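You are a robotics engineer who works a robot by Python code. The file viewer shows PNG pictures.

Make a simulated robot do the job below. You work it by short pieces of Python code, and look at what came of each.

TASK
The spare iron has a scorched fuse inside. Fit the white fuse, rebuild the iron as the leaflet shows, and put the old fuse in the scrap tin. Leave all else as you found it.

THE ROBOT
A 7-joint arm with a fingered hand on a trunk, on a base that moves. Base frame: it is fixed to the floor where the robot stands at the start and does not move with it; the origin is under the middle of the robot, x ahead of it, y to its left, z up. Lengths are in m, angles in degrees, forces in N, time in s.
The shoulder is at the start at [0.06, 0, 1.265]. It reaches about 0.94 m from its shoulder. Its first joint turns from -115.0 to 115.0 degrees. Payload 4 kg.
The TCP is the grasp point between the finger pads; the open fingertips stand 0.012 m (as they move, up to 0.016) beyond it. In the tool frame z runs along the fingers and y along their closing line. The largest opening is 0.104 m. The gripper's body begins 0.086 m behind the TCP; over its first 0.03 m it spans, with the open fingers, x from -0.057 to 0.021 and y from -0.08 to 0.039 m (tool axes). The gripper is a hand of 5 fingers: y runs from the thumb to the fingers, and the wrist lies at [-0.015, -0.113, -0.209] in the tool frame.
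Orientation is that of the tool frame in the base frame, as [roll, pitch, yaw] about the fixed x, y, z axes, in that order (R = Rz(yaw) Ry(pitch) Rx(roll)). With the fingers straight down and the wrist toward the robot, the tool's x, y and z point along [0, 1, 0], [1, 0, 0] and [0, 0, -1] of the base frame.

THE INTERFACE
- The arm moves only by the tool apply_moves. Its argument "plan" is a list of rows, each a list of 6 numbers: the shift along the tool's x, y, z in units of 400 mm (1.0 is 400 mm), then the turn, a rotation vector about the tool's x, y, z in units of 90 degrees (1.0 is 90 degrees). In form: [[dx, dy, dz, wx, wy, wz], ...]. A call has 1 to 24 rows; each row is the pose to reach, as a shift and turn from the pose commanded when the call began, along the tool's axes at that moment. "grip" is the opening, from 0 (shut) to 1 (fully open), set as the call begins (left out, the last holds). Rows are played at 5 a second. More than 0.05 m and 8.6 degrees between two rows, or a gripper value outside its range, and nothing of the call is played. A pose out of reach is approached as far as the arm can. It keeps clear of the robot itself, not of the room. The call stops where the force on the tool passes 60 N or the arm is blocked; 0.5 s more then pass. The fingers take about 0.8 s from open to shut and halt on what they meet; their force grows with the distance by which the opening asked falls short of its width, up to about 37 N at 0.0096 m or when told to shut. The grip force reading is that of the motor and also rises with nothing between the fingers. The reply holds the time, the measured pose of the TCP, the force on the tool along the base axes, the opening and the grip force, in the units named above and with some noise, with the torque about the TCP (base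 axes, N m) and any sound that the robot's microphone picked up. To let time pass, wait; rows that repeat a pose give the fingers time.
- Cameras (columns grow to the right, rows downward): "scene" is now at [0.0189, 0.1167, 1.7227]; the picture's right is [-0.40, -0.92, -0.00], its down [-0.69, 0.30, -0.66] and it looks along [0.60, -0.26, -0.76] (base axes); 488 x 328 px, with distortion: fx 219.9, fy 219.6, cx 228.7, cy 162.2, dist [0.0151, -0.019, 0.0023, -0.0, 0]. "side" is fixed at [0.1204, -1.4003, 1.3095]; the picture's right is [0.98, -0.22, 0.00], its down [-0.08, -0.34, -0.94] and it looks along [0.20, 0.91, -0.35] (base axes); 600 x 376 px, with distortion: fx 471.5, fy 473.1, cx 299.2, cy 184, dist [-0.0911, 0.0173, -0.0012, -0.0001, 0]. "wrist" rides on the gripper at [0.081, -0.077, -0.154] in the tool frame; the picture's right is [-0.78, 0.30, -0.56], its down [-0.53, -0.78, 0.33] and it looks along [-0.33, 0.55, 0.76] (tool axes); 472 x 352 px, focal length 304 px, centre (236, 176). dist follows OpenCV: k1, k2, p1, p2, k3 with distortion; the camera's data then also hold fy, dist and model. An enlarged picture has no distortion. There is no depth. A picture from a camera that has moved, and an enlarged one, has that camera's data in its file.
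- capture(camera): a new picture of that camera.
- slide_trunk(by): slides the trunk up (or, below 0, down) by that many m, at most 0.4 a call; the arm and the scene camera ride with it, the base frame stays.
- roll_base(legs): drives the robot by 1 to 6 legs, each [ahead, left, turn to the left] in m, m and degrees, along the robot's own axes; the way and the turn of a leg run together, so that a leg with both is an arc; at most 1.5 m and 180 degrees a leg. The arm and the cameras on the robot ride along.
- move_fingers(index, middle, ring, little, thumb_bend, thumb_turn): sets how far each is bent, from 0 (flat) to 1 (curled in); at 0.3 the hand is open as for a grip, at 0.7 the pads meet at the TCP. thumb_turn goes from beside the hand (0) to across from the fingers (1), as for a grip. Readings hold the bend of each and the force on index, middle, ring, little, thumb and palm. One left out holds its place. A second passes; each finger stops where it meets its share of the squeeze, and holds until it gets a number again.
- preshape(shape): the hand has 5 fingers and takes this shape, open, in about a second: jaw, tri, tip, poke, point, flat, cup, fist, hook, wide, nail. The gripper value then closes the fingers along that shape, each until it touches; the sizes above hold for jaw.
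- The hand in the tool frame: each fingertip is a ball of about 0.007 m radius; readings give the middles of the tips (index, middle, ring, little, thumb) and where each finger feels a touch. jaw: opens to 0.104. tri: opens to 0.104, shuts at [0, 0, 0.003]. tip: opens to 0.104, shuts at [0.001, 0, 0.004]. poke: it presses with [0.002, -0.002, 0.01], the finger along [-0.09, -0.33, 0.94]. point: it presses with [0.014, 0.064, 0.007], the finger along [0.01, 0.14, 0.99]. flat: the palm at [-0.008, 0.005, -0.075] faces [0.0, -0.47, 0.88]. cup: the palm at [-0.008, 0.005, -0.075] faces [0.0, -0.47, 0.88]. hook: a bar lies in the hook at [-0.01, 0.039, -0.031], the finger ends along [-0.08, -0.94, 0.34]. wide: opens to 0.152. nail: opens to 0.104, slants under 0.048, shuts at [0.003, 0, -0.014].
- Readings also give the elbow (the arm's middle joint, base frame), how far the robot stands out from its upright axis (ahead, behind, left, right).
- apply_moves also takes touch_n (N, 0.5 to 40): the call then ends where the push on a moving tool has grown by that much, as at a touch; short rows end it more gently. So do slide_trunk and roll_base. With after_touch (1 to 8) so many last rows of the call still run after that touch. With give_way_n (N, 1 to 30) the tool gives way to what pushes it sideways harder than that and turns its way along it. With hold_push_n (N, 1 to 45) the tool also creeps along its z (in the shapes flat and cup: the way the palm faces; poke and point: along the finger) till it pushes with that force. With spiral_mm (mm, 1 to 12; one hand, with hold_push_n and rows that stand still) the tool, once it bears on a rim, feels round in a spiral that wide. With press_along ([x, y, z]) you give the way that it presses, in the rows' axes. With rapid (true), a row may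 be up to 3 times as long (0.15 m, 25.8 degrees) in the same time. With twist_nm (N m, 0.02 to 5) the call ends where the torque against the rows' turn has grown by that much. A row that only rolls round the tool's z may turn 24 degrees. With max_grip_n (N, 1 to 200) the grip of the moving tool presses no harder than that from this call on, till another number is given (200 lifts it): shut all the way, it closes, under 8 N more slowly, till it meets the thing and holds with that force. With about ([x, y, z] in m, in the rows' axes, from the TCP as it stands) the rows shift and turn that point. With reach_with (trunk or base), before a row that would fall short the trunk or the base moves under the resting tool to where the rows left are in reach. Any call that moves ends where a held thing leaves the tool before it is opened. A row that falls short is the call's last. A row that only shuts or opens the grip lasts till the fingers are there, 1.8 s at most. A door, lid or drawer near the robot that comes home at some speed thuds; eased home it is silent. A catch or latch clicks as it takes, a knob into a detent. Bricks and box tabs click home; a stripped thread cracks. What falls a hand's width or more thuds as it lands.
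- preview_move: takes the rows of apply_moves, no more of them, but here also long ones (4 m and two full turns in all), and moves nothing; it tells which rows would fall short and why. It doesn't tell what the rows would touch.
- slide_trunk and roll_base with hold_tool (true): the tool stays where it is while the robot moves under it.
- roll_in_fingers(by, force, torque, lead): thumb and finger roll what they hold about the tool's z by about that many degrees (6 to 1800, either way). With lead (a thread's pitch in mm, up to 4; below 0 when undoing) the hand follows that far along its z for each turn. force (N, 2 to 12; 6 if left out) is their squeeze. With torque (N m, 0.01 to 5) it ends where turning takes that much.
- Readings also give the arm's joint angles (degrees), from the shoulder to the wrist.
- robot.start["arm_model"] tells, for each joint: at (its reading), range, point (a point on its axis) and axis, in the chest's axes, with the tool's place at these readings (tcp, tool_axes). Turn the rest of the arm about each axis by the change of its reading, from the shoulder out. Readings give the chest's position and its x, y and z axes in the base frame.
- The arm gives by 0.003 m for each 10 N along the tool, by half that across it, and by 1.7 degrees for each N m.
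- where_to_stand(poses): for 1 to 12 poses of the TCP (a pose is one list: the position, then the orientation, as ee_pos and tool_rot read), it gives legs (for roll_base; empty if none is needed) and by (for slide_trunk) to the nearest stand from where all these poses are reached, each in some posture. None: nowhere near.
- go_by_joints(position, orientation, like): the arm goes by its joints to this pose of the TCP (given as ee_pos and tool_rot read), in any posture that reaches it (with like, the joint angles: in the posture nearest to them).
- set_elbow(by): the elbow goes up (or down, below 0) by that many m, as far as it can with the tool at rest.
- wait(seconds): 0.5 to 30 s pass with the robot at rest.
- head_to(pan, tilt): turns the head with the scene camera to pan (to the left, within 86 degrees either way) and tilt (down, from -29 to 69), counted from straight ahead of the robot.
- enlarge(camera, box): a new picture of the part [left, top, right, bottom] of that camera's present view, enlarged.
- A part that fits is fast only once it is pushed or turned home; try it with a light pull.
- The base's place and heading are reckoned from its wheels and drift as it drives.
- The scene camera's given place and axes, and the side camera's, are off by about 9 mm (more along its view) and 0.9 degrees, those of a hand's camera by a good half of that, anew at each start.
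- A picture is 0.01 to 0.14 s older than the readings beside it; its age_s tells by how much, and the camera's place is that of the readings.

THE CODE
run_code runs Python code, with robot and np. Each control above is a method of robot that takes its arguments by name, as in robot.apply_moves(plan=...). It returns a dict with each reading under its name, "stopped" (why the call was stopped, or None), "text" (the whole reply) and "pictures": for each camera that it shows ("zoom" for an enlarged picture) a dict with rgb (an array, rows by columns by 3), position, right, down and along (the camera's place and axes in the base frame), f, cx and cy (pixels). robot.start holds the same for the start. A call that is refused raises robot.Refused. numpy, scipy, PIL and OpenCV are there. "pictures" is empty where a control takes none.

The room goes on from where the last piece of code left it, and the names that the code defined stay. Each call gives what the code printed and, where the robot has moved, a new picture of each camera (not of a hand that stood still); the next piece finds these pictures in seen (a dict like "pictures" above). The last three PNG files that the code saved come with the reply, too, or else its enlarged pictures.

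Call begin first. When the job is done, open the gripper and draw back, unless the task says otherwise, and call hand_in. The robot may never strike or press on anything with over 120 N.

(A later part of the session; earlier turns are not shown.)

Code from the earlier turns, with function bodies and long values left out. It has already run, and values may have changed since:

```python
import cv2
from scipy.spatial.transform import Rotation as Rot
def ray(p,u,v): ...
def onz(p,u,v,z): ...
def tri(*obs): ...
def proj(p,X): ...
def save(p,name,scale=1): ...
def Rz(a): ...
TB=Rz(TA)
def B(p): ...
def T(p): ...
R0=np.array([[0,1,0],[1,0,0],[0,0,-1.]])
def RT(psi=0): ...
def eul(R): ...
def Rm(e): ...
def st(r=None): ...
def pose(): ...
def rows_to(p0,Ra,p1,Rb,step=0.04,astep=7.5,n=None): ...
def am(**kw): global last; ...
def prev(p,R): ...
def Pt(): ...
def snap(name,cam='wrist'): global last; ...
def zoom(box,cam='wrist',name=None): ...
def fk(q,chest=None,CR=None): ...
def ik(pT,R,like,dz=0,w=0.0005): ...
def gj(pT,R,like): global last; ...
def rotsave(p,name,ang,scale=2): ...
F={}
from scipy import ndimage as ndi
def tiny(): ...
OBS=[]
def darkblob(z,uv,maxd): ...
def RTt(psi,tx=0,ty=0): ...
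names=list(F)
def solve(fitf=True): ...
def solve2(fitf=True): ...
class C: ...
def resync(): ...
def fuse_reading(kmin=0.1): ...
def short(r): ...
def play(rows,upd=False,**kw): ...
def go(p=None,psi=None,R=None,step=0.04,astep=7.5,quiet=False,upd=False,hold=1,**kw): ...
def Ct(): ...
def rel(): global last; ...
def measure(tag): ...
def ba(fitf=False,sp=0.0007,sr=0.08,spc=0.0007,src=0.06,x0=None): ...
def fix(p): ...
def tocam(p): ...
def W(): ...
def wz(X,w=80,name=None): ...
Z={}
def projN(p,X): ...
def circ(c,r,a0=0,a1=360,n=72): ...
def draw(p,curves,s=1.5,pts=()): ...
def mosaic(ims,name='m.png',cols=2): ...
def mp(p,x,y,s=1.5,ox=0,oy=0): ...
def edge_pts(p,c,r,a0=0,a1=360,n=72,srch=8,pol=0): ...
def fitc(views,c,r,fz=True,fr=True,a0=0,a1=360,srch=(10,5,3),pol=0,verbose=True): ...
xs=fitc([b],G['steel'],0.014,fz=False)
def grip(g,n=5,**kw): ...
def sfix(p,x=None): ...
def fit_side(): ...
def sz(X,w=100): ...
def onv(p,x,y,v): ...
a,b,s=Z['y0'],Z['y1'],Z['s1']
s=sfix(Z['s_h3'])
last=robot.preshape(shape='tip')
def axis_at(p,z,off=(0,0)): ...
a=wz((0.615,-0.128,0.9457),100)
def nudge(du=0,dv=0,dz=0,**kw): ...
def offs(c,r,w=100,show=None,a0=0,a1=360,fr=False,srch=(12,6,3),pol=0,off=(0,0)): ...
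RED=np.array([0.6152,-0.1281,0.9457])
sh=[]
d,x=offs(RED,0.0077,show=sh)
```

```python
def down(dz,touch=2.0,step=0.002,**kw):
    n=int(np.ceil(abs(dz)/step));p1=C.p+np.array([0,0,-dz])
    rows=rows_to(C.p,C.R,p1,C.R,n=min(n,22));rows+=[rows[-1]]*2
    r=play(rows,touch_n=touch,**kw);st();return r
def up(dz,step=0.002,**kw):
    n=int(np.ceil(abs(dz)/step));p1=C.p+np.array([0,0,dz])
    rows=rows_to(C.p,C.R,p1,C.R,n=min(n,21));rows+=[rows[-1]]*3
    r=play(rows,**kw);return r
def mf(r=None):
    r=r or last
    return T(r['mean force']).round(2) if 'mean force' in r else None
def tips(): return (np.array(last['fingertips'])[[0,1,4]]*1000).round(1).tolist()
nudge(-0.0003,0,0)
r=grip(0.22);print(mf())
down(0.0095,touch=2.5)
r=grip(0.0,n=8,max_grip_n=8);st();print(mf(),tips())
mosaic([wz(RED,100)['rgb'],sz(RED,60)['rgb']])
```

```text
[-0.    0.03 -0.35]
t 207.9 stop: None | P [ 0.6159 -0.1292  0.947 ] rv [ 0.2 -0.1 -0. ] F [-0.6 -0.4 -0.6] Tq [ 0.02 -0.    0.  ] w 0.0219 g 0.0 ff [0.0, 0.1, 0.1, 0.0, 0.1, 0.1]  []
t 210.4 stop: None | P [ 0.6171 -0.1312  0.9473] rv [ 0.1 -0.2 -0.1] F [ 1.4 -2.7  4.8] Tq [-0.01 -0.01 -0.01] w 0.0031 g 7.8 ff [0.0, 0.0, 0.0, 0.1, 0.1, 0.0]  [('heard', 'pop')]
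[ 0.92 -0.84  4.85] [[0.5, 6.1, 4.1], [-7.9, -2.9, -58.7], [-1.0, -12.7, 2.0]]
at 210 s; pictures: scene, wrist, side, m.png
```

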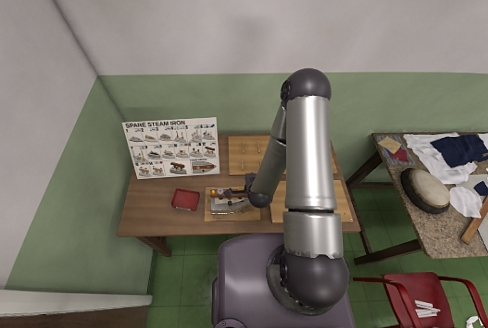

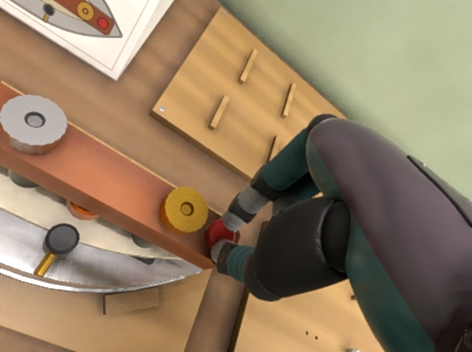

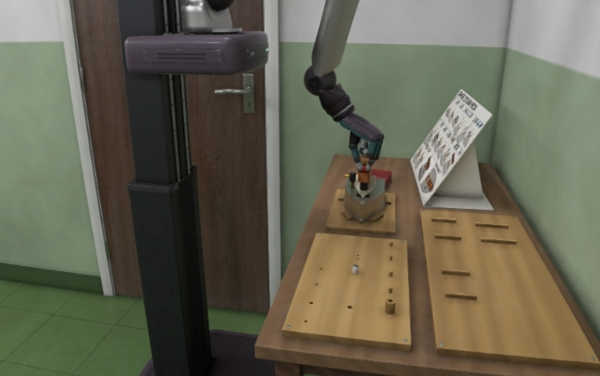

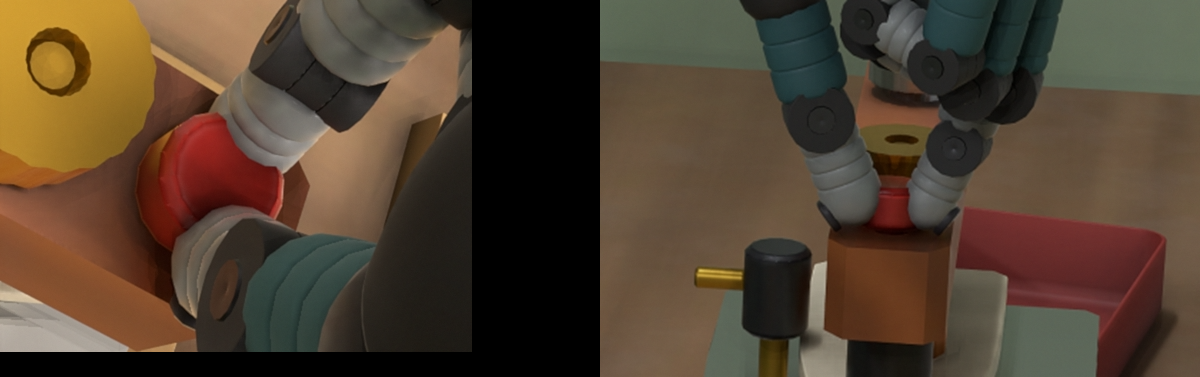

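```python
print(last['text'])
last=robot.wait(seconds=0.5);print(last['text'])
sc=tocam(snap('tmp','scene'));u,v=proj(sc,RED);z=zoom([u-20,v-14,u+20,v+14],'scene')
mosaic([wz(RED,60)['rgb'],sz(RED,30)['rgb'],z['rgb']],cols=3)
```

```text
t: 210.4
ee_pos: [0.5168, -0.3619, 0.9473]
tool_rot: [179.8, -0.1, 66.9]
contact_force: [0.2, -3.0, 4.8]
mean force: [0.52, -1.13, 4.85]
wrist_torque: [-0.01, -0.01, -0.01]
grip_width: 0.0031
grasp_force: 7.8
shape: tip
bend: [0.69, 1.0, 1.0, 1.0, 0.66, 1.0]
finger forces: [0.0, 0.0, 0.0, 0.1, 0.1, 0.0]
fingertips: [[0.0005, 0.0061, 0.0041], [-0.0079, -0.0029, -0.0587], [-0.0249, -0.0054, -0.0651], [-0.0372, -0.0056, -0.0694], [-0.001, -0.0127, 0.002]]
joint angles: [2.7, 69.3, 12.3, 126.5, 12.9, -54.0, -12.9]
elbow: [0.4654, -0.4289, 1.4911]
joints allow a turn about the tool's z of: [330.0, -340.0]
trunk travel left (down, up): [-0.945, 0.045]
robot x, y, heading: [0.1185, -0.2647, -22.8]
stands out: [0.452, 0.276, 0.276, 0.276]
chest position: [0.1166, -0.2639, 1.3646]
chest axes: [[0.9227, -0.3856, -0.0014], [0.3856, 0.9227, -0.0002], [0.0013, -0.0003, 1.0]]
head pan, tilt: [0.0, 58.0]
heard: pop
t: 210.9
ee_pos: [0.5178, -0.3637, 0.948]
tool_rot: [179.9, 0.0, 66.9]
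contact_force: [0.0, -6.6, 3.5]
mean force: [-0.35, -6.21, 4.87]
wrist_torque: [0.0, 0.0, 0.02]
grip_width: 0.0024
grasp_force: 7.4
shape: tip
bend: [0.71, 1.0, 1.0, 1.0, 0.67, 1.0]
finger forces: [7.6, 0.0, 0.1, 0.0, 4.9, 0.0]
fingertips: [[0.0023, 0.0029, 0.0027], [-0.0093, -0.003, -0.0576], [-0.0259, -0.0036, -0.0656], [-0.0372, -0.0056, -0.0694], [-0.0035, -0.0057, 0.0012]]
touch: [[0.0014, 0.0005, 0.0034], -, -, -, [-0.0001, -0.0052, 0.0015]]
joint angles: [2.8, 69.3, 12.2, 126.4, 12.8, -53.9, -12.9]
elbow: [0.4654, -0.4289, 1.4911]
trunk travel left (down, up): [-0.945, 0.045]
robot x, y, heading: [0.1185, -0.2648, -22.8]
stands out: [0.453, 0.276, 0.276, 0.276]
chest position: [0.1184, -0.264, 1.3642]
chest axes: [[0.9226, -0.3857, -0.0017], [0.3857, 0.9226, 0.0001], [0.0015, -0.0007, 1.0]]
head pan, tilt: [0.0, 58.0]
at 211 s; pictures: scene, wrist, side, m.png
```

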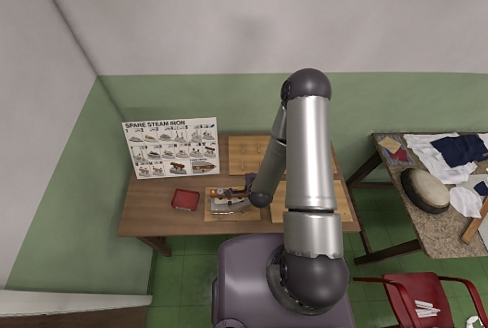

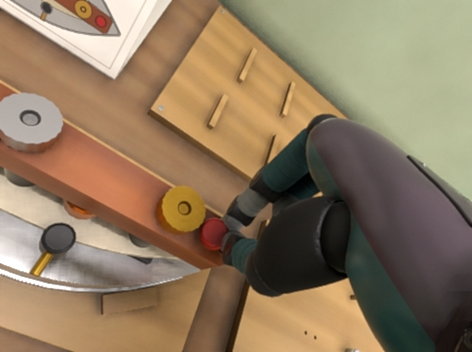

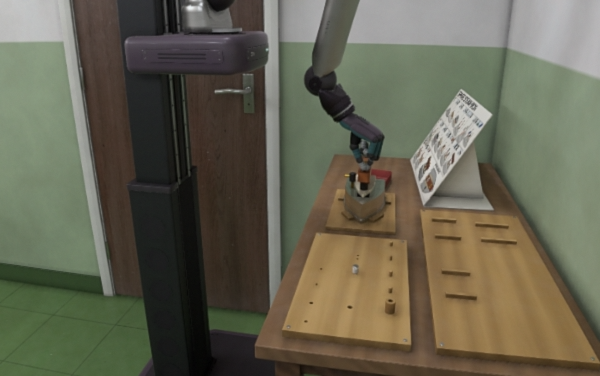

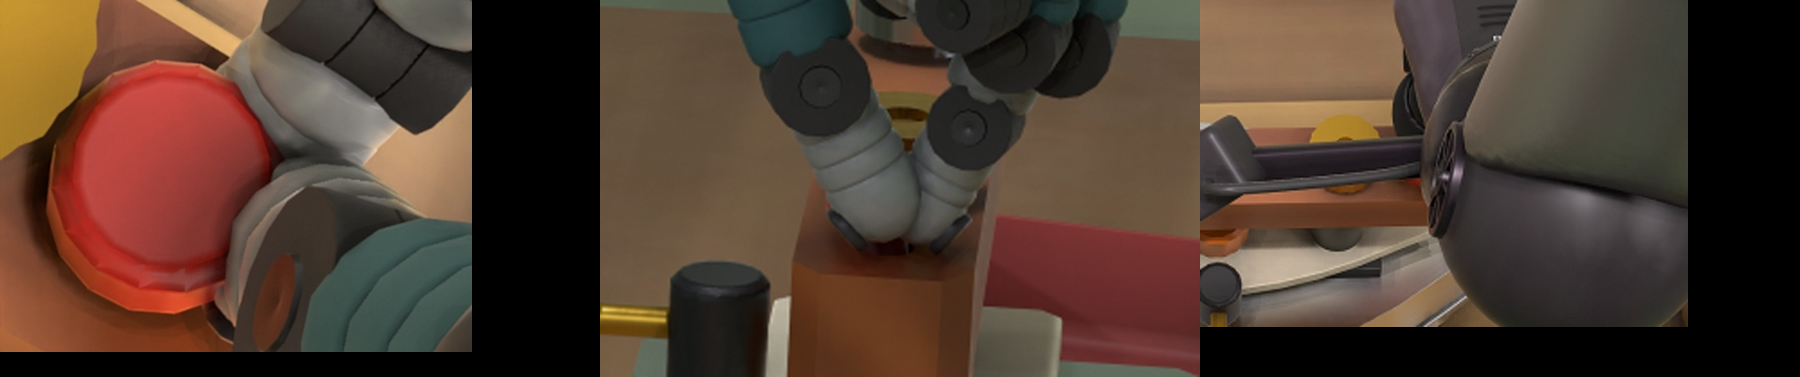

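```python
nudge(0,-0.007,0.0012,step=0.001);st();print(mf(),tips())
a=wz(RED,80)['rgb']
grip(0.27);st()
nudge(0,0,0.02,step=0.005);nudge(0,0.007,0);st()
sh=[a];d,x=offs(RED,0.0077,show=sh,w=80)
sh.append(sz(RED,50)['rgb']);mosaic(sh,cols=3)
```

```text
t 212.8 stop: stopped in row 8: the held thing left the tool; the commanded pose is now the measured one | P [ 0.6168 -0.1337  0.9495] rv [0.2 0.  0.1] F [-0.1 -0.4  0.2] Tq [-0.08  0.05 -0.01] w 0.0 g 7.6 ff [0.0, 0.1, 0.0, 0.0, 0.0, 0.0]  [('heard', 'thud'), ('stopped in row 8', 'the held thing left the tool; the commanded pose is now the measured one')]
t 212.8 stop: stopped in row 8: the held thing left the tool; the commanded pose is now the measured one | P [ 0.6168 -0.1337  0.9495] rv [0.2 0.  0.1] F [-0.1 -0.4  0.2] Tq [-0.08  0.05 -0.01] w 0.0 g 7.6 ff [0.0, 0.1, 0.0, 0.0, 0.0, 0.0]  [('heard', 'thud'), ('stopped in row 8', 'the held thing left the tool; the commanded pose is now the measured one')]
None [[3.4, -0.2, 3.7], [-9.3, -3.4, -50.6], [-1.6, -6.7, 3.2]]
t 216.2 stop: None | P [ 0.6171 -0.1337  0.9499] rv [0.2 0.  0.1] F [ 0.8  0.2 -0.1] Tq [-0.01  0.01  0.  ] w 0.0273 g 0.0 ff [0.0, 0.1, 0.0, 0.0, 0.1, 0.0]  []
t 218.1 stop: None | P [ 0.6164 -0.1269  0.9678] rv [0.1 0.  0.1] F [ 0.8 -0.1 -0.1] Tq [0.   0.02 0.  ] w 0.0273 g 0.1 ff [0.0, 0.0, 0.0, 0.0, 0.0, 0.0]  []
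target [ 0.6153 -0.1271  0.9457  0.0077] offset mm [-2.29 -0.69] tcp z 0.9677
at 218 s; pictures: scene, wrist, side, m.png
```

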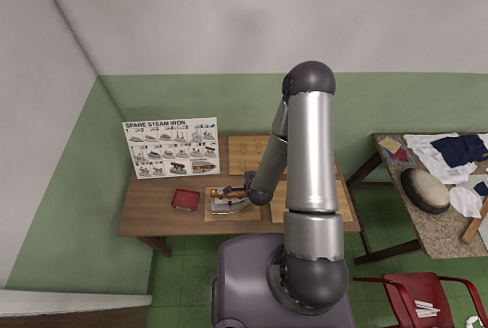

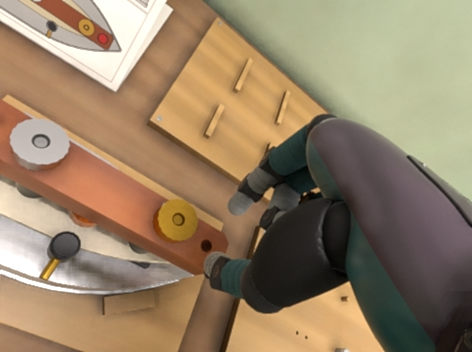

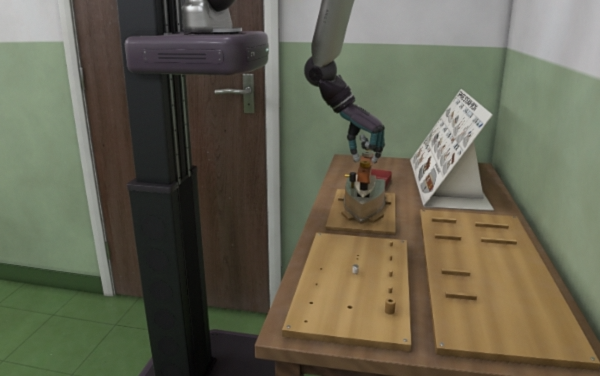

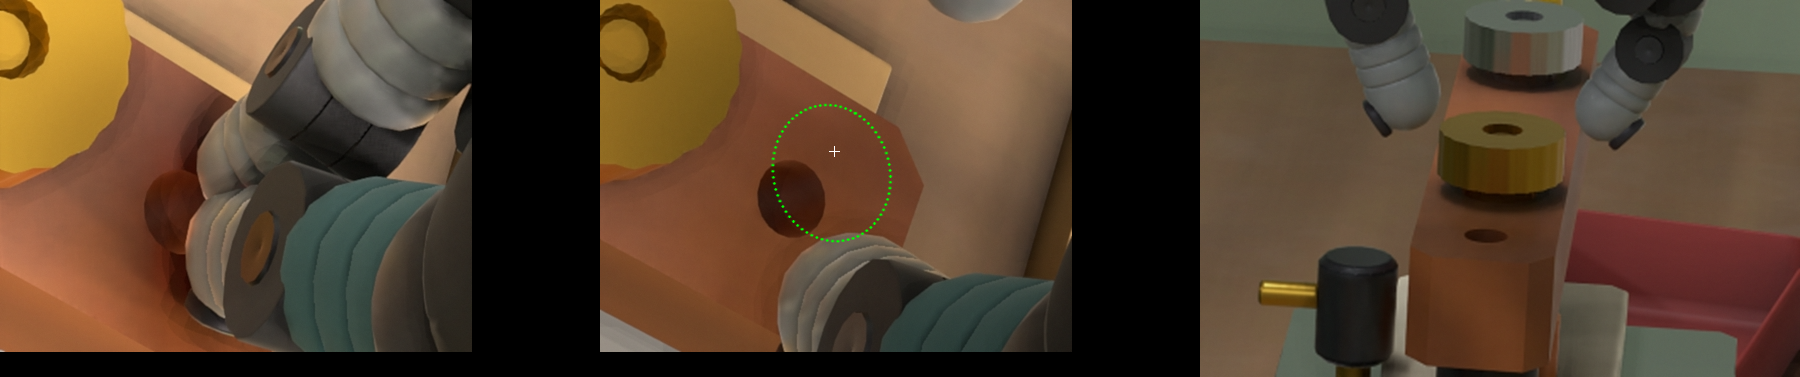

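```python
go((0.615,-0.128,1.03),0,quiet=True);go((0.60,-0.50,1.05),0,upd=True)
S=snap('tmp','scene');save(S,'a.png',2)
save(zoom([130,130,290,237],'scene'),'b.png',2)
```

```text
t 222.4 stop: None | P [ 0.6002 -0.4986  1.0487] rv [ 0.3 -0.1 -0. ] F [-0.4  0.3  0.4] Tq [ 0.02  0.01 -0.02] w 0.0273 g 0.0 ff [0.0, 0.1, 0.0, 0.0, 0.0, 0.0]  []
at 222 s; pictures: scene, wrist, side, a.png, b.png
```

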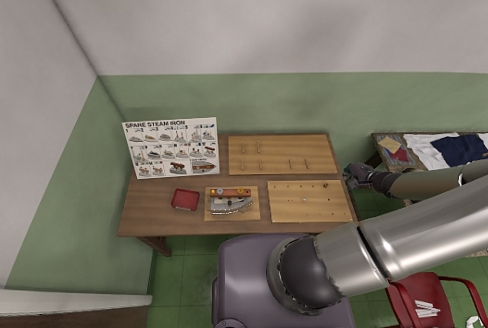

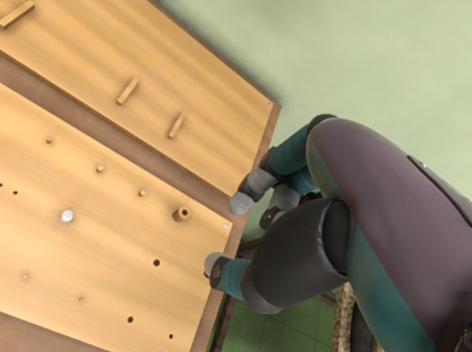

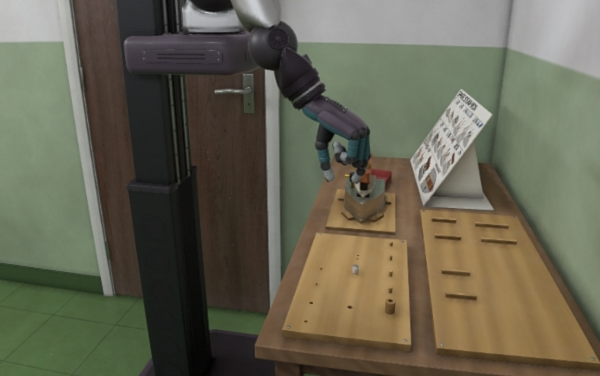

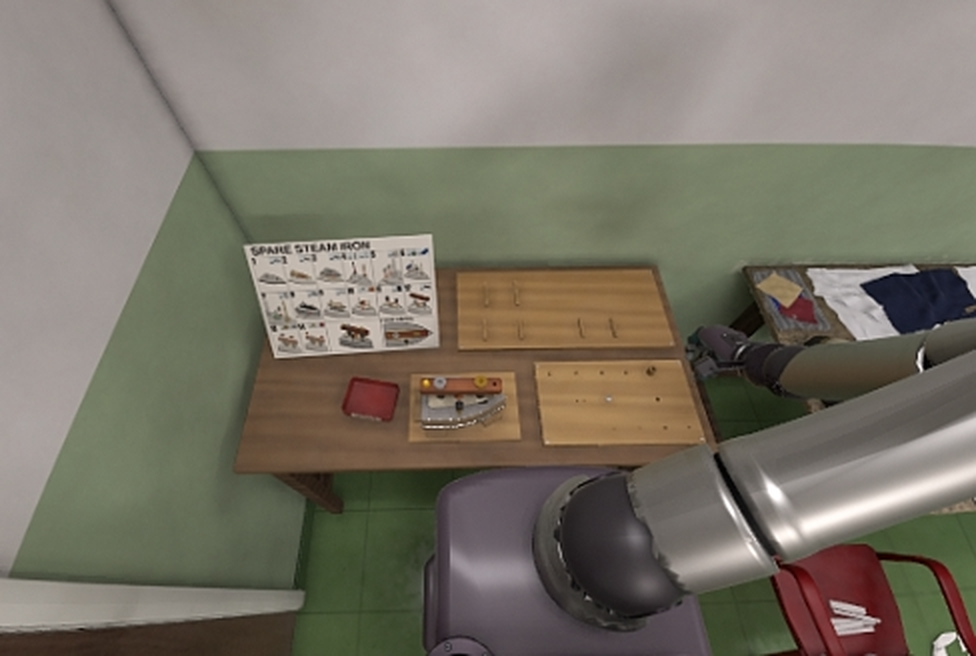

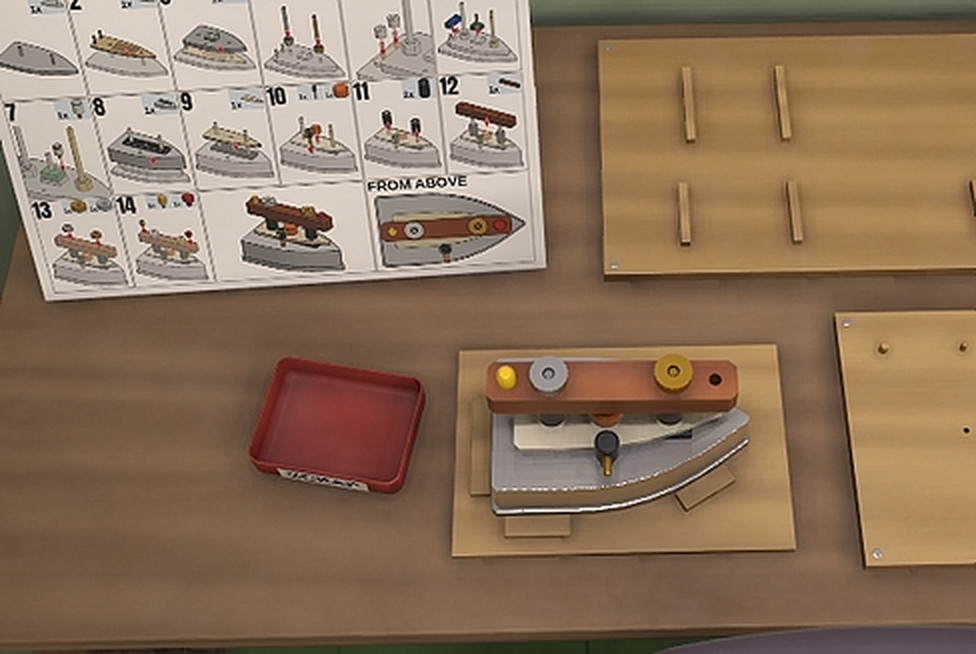

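```python
go((0.55,-0.55,1.15),0,upd=True)
a=zoom([300,130,540,280],'side')['rgb']
b=zoom([0,200,280,376],'side')['rgb']
c=zoom([120,215,240,300],'scene')['rgb']
last=robot.head_to(pan=40,tilt=69);d=snap('tmp','scene')['rgb']
mosaic([a,b,c,d])
```

```text
t 223.8 stop: None | P [ 0.5492 -0.5494  1.1483] rv [ 0.3 -0.1 -0.1] F [0.9 0.  0.4] Tq [-0.02  0.04  0.02] w 0.0273 g 0.1 ff [0.1, 0.0, 0.0, 0.0, 0.1, 0.0]  []
at 225 s; pictures: scene, wrist, side, m.png
```

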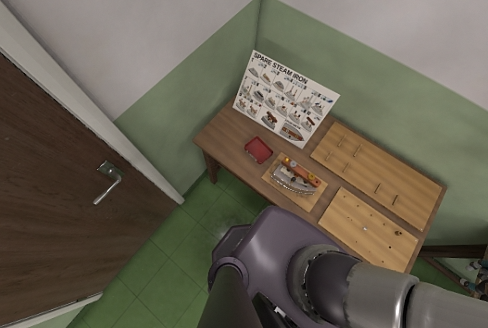

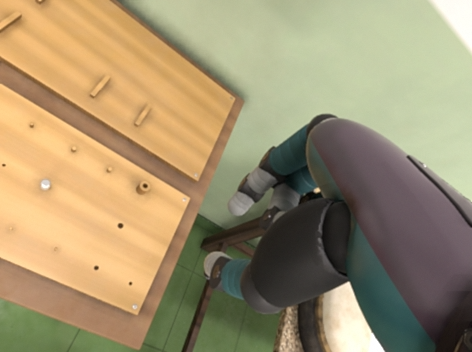

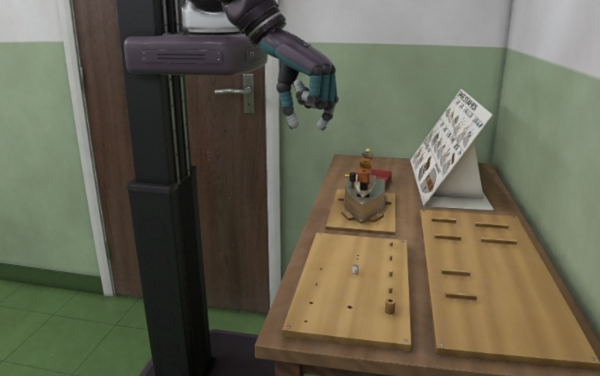

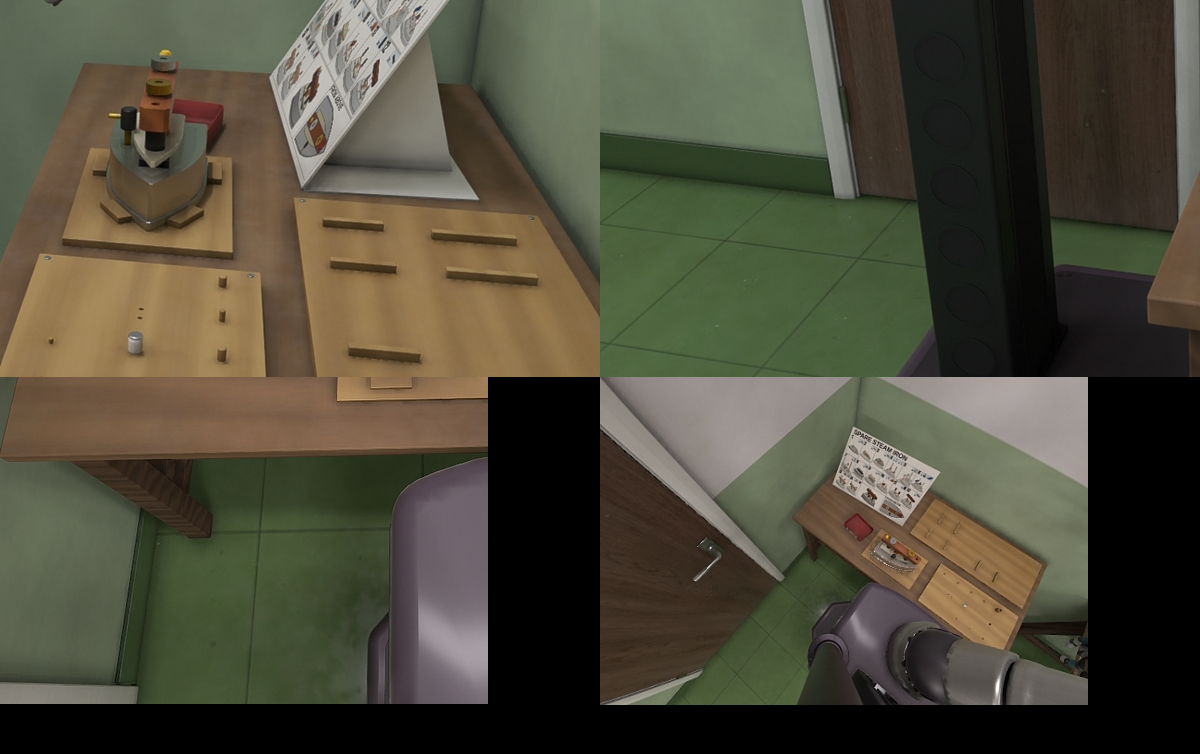

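```python
def reds(p,minpx=4):
    im=p['rgb'].astype(float);m=(im[...,0]>70)&(im[...,0]>2.3*im[...,1])&(im[...,0]>2.3*im[...,2])&(np.abs(im[...,1]-im[...,2])<0.15*im[...,0])
    lab,n=ndi.label(m);out=[]
    for i in range(1,n+1):
        ys,xs=np.nonzero(lab==i)
        if len(xs)>=minpx: out.append((round(xs.mean(),1),round(ys.mean(),1),len(xs)))
    return out
def scan(cam,w=122,h=82,W_=488,H_=328,show=None):
    for l in range(0,W_-w+1,w):
        for t in range(0,H_-h+1,h):
            z=tocam(zoom([l,t,l+w,t+h],cam))
            for x,y,n in reds(z,8):
                if n<1500: print((l,t),(x,y,n),'floor',onz(z,x,y,0.008).round(3),'table',onz(z,x,y,0.81).round(3))
scan('scene')
go((0.66,-0.12,1.10),-30,upd=True,quiet=True);a=W()
go((0.68,-0.02,1.08),-60,upd=True,quiet=True);b=W()
go((0.62,0.10,1.06),0,upd=True,quiet=True);c=W()
mosaic([a['rgb'],b['rgb'],c['rgb']],cols=3);print(reds(a),reds(b),reds(c))
```

```text
(244, 82) (np.float64(65.5), np.float64(93.2), 28) floor [1.381 0.597 0.008] table [0.85  0.326 0.81 ]
(244, 82) (np.float64(129.0), np.float64(151.4), 11) floor [1.346 0.382 0.008] table [0.831 0.208 0.81 ]
(244, 82) (np.float64(60.2), np.float64(245.6), 1378) floor [1.044 0.356 0.008] table [0.664 0.193 0.81 ]
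(244, 82) (np.float64(224.1), np.float64(224.9), 61) floor [1.328 0.101 0.008] table [0.82  0.053 0.81 ]
(244, 82) (np.float64(7.4), np.float64(266.0), 67) floor [0.927 0.416 0.008] table [0.599 0.226 0.81 ]
(244, 82) (np.float64(13.8), np.float64(267.2), 13) floor [0.933 0.403 0.008] table [0.603 0.219 0.81 ]
(244, 82) (np.float64(25.8), np.float64(283.2), 9) floor [0.92  0.358 0.008] table [0.595 0.194 0.81 ]
(244, 82) (np.float64(31.6), np.float64(286.0), 13) floor [0.923 0.344 0.008] table [0.597 0.187 0.81 ]
(244, 82) (np.float64(109.3), np.float64(286.5), 11) floor [1.034 0.211 0.008] table [0.658 0.113 0.81 ]
(244, 82) (np.float64(75.5), np.float64(312.9), 268) floor [0.934 0.23  0.008] table [0.603 0.124 0.81 ]
(244, 82) (np.float64(32.8), np.float64(290.2), 9) floor [0.917 0.335 0.008] table [0.594 0.182 0.81 ]
[(np.float64(354.3), np.float64(346.5), 265)] [(np.float64(24.4), np.float64(211.2), 59)] [(np.float64(76.9), np.float64(53.0), 25), (np.float64(145.2), np.float64(117.4), 5), (np.float64(224.1), np.float64(178.8), 32), (np.float64(71.0), np.float64(233.6), 4182), (np.float64(107.3), np.float64(256.7), 6), (np.float64(116.5), np.float64(270.0), 4), (np.float64(124.5), np.float64(270.0), 4), (np.float64(83.8), np.float64(292.2), 5), (np.float64(88.5), np.float64(295.5), 10)]
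at 233 s; pictures: scene, wrist, side, m.png
```

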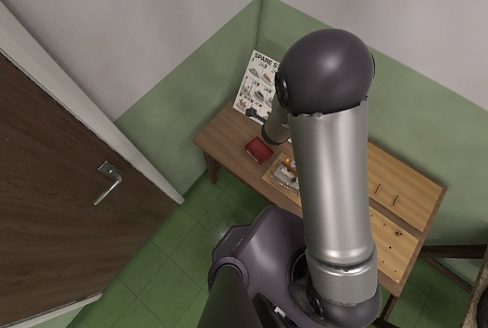

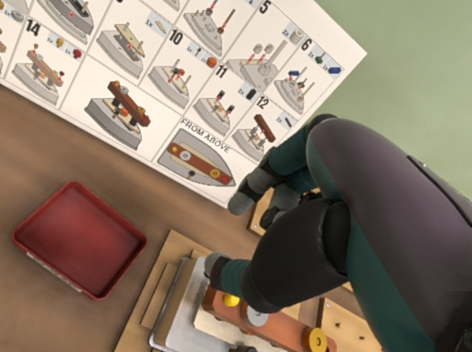

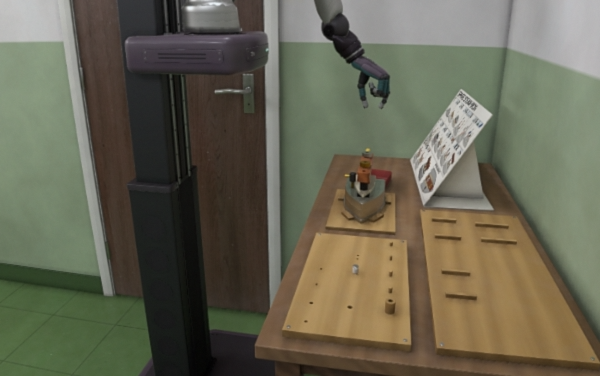

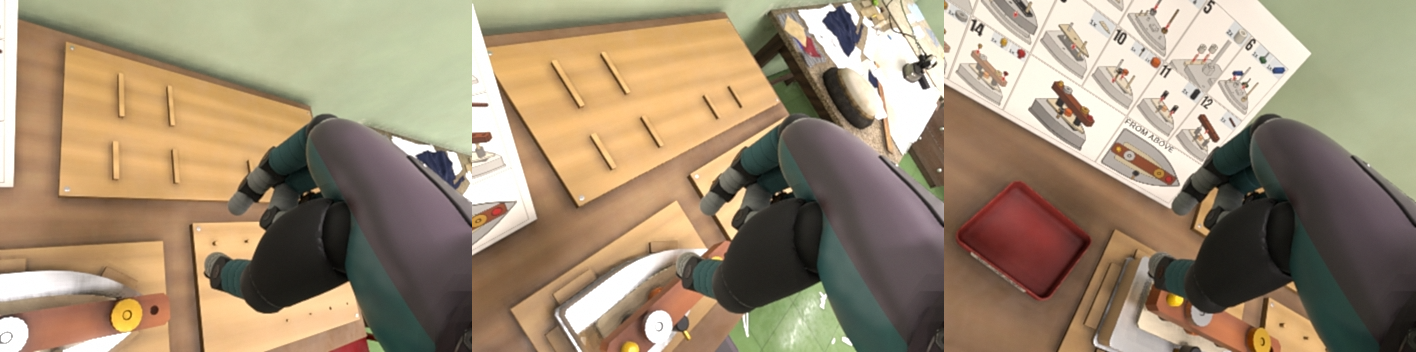

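```python
go((0.60,-0.2,1.10),0,upd=True,quiet=True);go((0.50,-0.55,1.12),0,upd=True)
ims=[]
for pan,tilt in ((85,60),(85,25),(-85,60),(-85,25)):
    last=robot.head_to(pan=pan,tilt=tilt);ims.append(snap('h%d_%d'%(pan,tilt),'scene')['rgb'])
    if pan>0: print(pan,tilt);scan('scene')
mosaic([cv2.resize(i,None,fx=1.5,fy=1.5,interpolation=cv2.INTER_CUBIC) for i in ims])
```

```text
t 238.5 stop: None | P [ 0.5002 -0.5495  1.1195] rv [ 0.1 -0.1 -0. ] F [-0.1 -0.6 -0.8] Tq [0.01 0.   0.01] w 0.0273 g 0.2 ff [0.1, 0.0, 0.0, 0.1, 0.0, 0.0]  []
85 60
(244, 164) (np.float64(318.6), np.float64(260.4), 113) floor [0.948 0.383 0.008] table [0.595 0.224 0.81 ]
(244, 164) (np.float64(325.8), np.float64(302.1), 78) floor [0.938 0.303 0.008] table [0.589 0.18  0.81 ]
(244, 164) (np.float64(345.1), np.float64(278.1), 42) floor [0.99  0.345 0.008] table [0.618 0.203 0.81 ]
(244, 164) (np.float64(367.9), np.float64(309.2), 1342) floor [1.016 0.283 0.008] table [0.633 0.169 0.81 ]
(244, 164) (np.float64(341.6), np.float64(303.7), 61) floor [0.968 0.297 0.008] table [0.606 0.177 0.81 ]
(244, 164) (np.float64(331.0), np.float64(322.5), 8) floor [0.937 0.265 0.008] table [0.589 0.159 0.81 ]
(244, 164) (np.float64(339.9), np.float64(325.6), 9) floor [0.952 0.258 0.008] table [0.597 0.155 0.81 ]
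(244, 246) (np.float64(348.4), np.float64(29.8), 385) floor [0.953 0.202 0.008] table [0.598 0.124 0.81 ]
(366, 164) (np.float64(118.9), np.float64(92.1), 8) floor [1.706 0.693 0.008] table [1.015 0.396 0.81 ]
(366, 164) (np.float64(15.3), np.float64(156.5), 41) floor [1.401 0.56  0.008] table [0.846 0.322 0.81 ]
(366, 164) (np.float64(155.8), np.float64(155.4), 8) floor [1.717 0.537 0.008] table [1.021 0.309 0.81 ]
(366, 164) (np.float64(195.8), np.float64(203.3), 10) floor [1.751 0.424 0.008] table [1.04  0.247 0.81 ]
(366, 164) (np.float64(199.4), np.float64(228.0), 9) floor [1.732 0.372 0.008] table [1.029 0.218 0.81 ]
(366, 164) (np.float64(93.8), np.float64(236.4), 8) floor [1.497 0.373 0.008] table [0.899 0.219 0.81 ]
(366, 164) (np.float64(39.1), np.float64(252.6), 20) floor [1.367 0.35  0.008] table [0.827 0.206 0.81 ]
(366, 164) (np.float64(216.5), np.float64(281.5), 8) floor [1.71  0.262 0.008] table [1.017 0.157 0.81 ]
(366, 164) (np.float64(233.3), np.float64(291.3), 11) floor [1.735 0.24  0.008] table [1.031 0.145 0.81 ]
(366, 164) (np.float64(146.5), np.float64(319.2), 10) floor [1.529 0.202 0.008] table [0.917 0.124 0.81 ]
(366, 246) (np.float64(252.5), np.float64(25.5), 11) floor [1.756 0.142 0.008] table [1.043 0.091 0.81 ]
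(366, 246) (np.float64(262.3), np.float64(45.9), 10) floor [1.755 0.101 0.008] table [1.042 0.068 0.81 ]
(366, 246) (np.float64(82.9), np.float64(79.0), 91) floor [1.347 0.071 0.008] table [0.816 0.051 0.81 ]
85 25
at 246 s; pictures: scene, wrist, side, m.png
```

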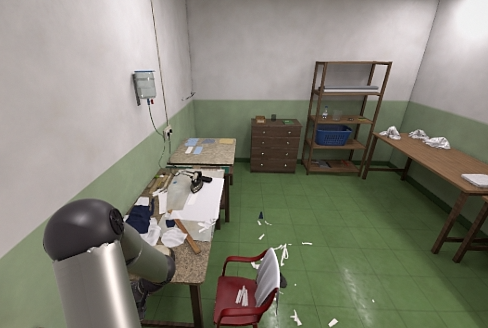

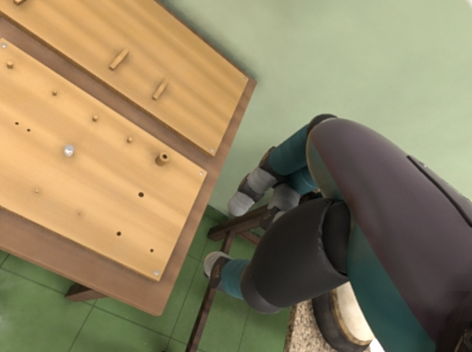

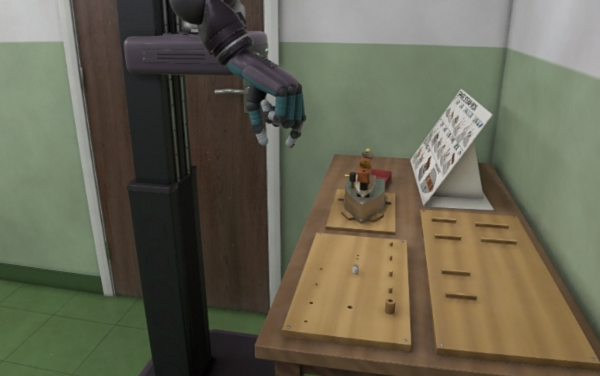

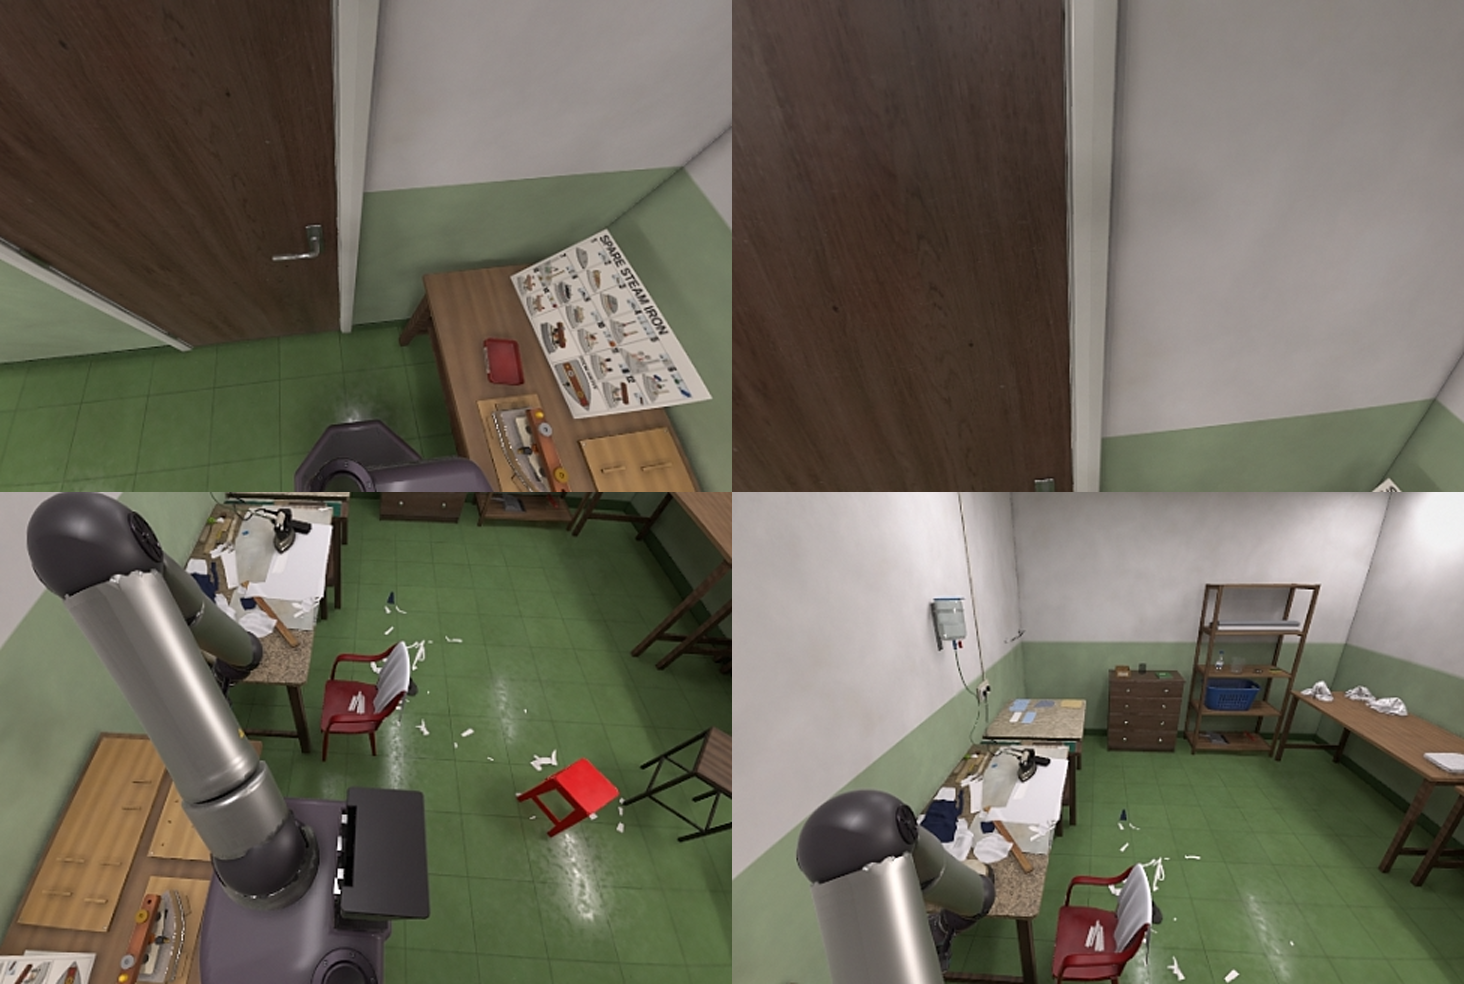

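```python
def reds2(p,lo=6,hi=900):
    im=cv2.GaussianBlur(p['rgb'].astype(np.float32),(0,0),0.8)
    R_,G_,B_=im[...,0],im[...,1],im[...,2]
    m=(R_>45)&(R_>1.7*G_)&(R_>1.7*B_)&(G_-B_<0.16*R_)
    lab,n=ndi.label(ndi.binary_dilation(m,iterations=3));out=[]
    for i in range(1,n+1):
        ys,xs=np.nonzero((lab==i)&m)
        if lo<=len(xs)<=hi and np.ptp(xs)<45 and np.ptp(ys)<45: out.append((float(xs.mean()),float(ys.mean()),len(xs)))
    return out
def scan(cam,w=122,h=82,W_=488,H_=328,cands=None,zf=0.008):
    for l in range(0,W_-w+1,w):
        for t in range(0,H_-h+1,h):
            zz=zoom([l,t,l+w,t+h],cam);z=fix(zz) if cam=='wrist' else tocam(zz)
            for x,y,n in reds2(z):
                pad=np.pad(z['rgb'],((40,40),(40,40),(0,0)));cr=pad[int(y):int(y)+80,int(x):int(x)+80].copy()
                cv2.putText(cr,str(len(cands)),(2,12),0,0.45,(255,255,0),1)
                cands.append((cr,onz(z,x,y,zf).round(2),n))
def showc(c,name='m.png'):
    for i,k in enumerate(c): print(i,k[1][:2],k[2],end=' | ')
    if c: mosaic([k[0] for k in c],name,cols=12)
    else: tiny()
c=[]
for pan,tilt in ((-85,65),(-40,60),(85,69)):
    last=robot.head_to(pan=pan,tilt=tilt);scan('scene',cands=c)
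showc(c)
```

```text
0 [ 1.12 -0.15] 12 | 1 [1.36 0.17] 217 | 2 [1.57 0.21] 35 | 3 [1.77 0.25] 19 | 4 [1.59 0.24] 7 | 5 [1.54 0.32] 23 | 6 [1.33 0.34] 9 | 7 [1.56 0.37] 25 | 8 [-0.05 -1.95] 117 | 9 [-0.91 -0.65] 322 | 10 [1.71 0.23] 8 | 11 [1.71 0.27] 8 | 12 [1.69 0.37] 11 | 13 [1.52 0.2 ] 21 | 14 [1.66 0.39] 10 | 15 [1.68 0.5 ] 12 | 16 [1.7  0.56] 11 | 17 [1.49 0.31] 9 | 18 [1.51 0.36] 7 | 19 [1.67 0.66] 13 | 20 [1.49 0.47] 9 | 21 [1.46 0.48] 10 | 22 [1.66 0.82] 17 | 23 [1.33 0.44] 51 | 24 [1.46 0.6 ] 11 | 25 [1.33 0.48] 11 | 26 [1.44 0.73] 11 | 27 [1.36 0.65] 65 | 28 [1.29 0.64] 23 | 29 [1.3  0.71] 10 | 30 [1.42 0.87] 9 | 31 [1.28 0.78] 8 | 32 [1.29 0.82] 8 | 33 [1.32 0.16] 139 | 34 [ 0.37 -1.64] 22 | 35 [-0.13 -2.01] 6 | 36 [1.33 0.75] 6 | 37 [1.34 0.64] 6 | 38 [1.32 0.56] 18 | 39 [1.71 0.71] 13 | 40 [1.48 0.64] 6 | 41 [1.72 0.55] 10 | 42 [1.4  0.57] 50 | 43 [1.51 0.51] 7 | 44 [1.76 0.44] 13 | 45 [1.74 0.39] 12 | 46 [1.5  0.39] 7 | 47 [1.53 0.38] 6 | 48 [1.36 0.36] 51 | 49 [1.71 0.28] 11 | 50 [1.74 0.26] 12 | 51 [1.55 0.26] 9 | 52 [1.53 0.22] 13 | 53 [1.76 0.16] 14 | 54 [1.59 0.13] 8 | 55 [1.76 0.12] 14 | 56 [1.56 0.1 ] 26 | 57 [1.35 0.08] 171 |
at 251 s; pictures: scene, wrist, side, m.png
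```

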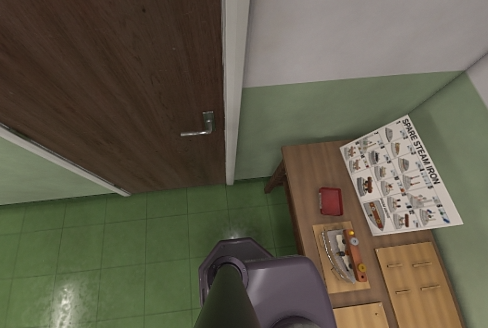

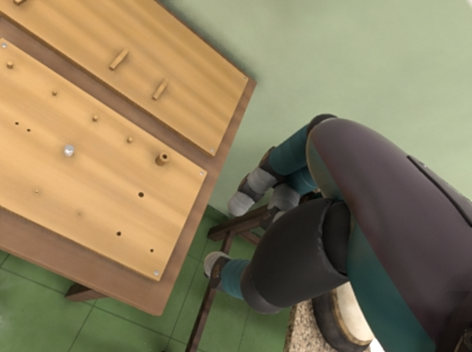

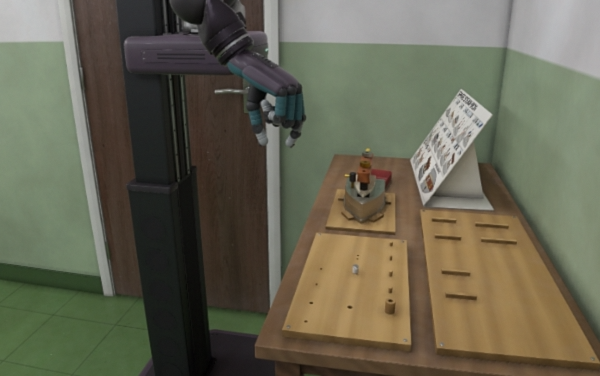

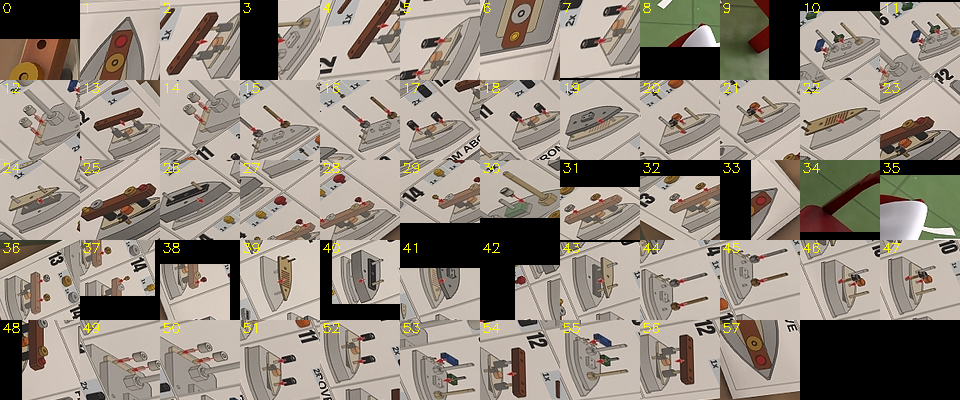

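```python
a=zoom([215,60,335,150],'side')['rgb']
b=zoom([410,140,560,235],'side')['rgb']
c_=zoom([150,300,290,376],'side')['rgb']
go((0.42,-0.60,1.05),0,upd=True,quiet=True)
go((0.36,-0.66,1.0),R=RTt(60,0,0),upd=True);d=W();print(last['joint angles'])
mosaic([a,b,c_,d['rgb']])
```

```text
t 254.5 stop: None | P [ 0.3591 -0.659   0.9987] rv [ 0.2 -0.3 59.8] F [ 0.1  0.5 -0.1] Tq [-0.03  0.03  0.03] w 0.0273 g 0.0 ff [0.0, 0.0, 0.0, 0.0, 0.0, 0.1]  []
[72.2, 75.9, -24.8, 64.9, -135.6, -82.3, 11.9]
at 254 s; pictures: scene, wrist, side, m.png
```

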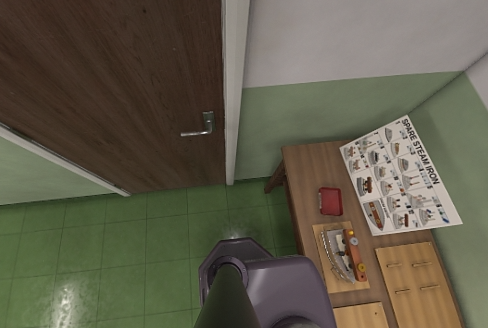

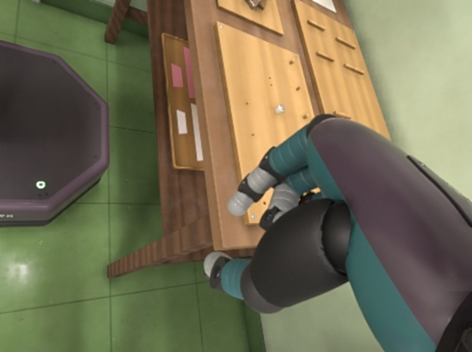

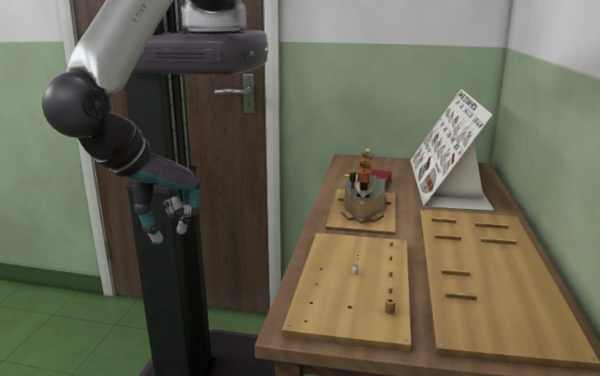

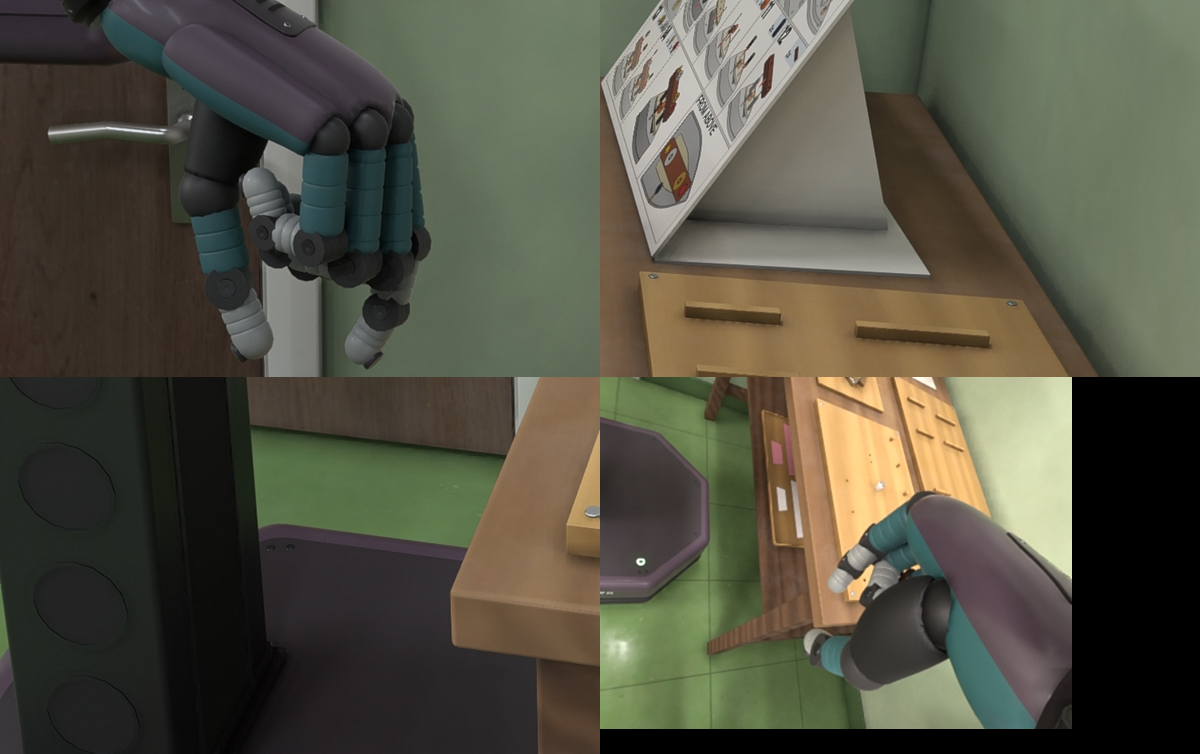

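```python
print('leg R',onz(d,110,272,0),'leg L',onz(d,108,38,0),'base front',onz(d,107,130,0.25))
go((0.30,-0.66,1.0),R=RTt(45,0,0),upd=True,quiet=True)
last=robot.head_to(pan=0,tilt=58)
last=robot.slide_trunk(by=-0.35);resync();st()
Rl=TB@Rz(np.radians(45))@Rot.from_euler('y',-35,degrees=True).as_matrix()@R0
print(prev((0.32,-0.62,0.50),Rl))
```

```text
leg R [ 0.5169 -0.6021  0.    ] leg L [0.5112 0.4171 0.    ] base front [ 0.4519 -0.1889  0.25  ]
t 262.7 stop: None | P [ 0.2981 -0.6603  0.6513] rv [ 0.1  0.  44.9] F [0.8 0.4 0.2] Tq [-0.02 -0.02  0.01] w 0.0273 g 0.1 ff [0.1, 0.1, 0.0, 0.0, 0.0, 0.0]  []
would fall short: row 11, 12 (row 11: the arm would meet the robot's body; short by 0.011 m and 2.0 degrees; the last pose is in reach with the trunk moved by -0.15 m; with reach_with the robot looks for a place from which the rows are in reach)
fingertips at the last pose, as now bent (base frame): [[0.071, -0.688, 0.507], [0.029, -0.715, 0.535], [0.028, -0.733, 0.54], [0.028, -0.745, 0.545], [0.038, -0.702, 0.484]]
at 263 s; pictures: scene, wrist, side
```

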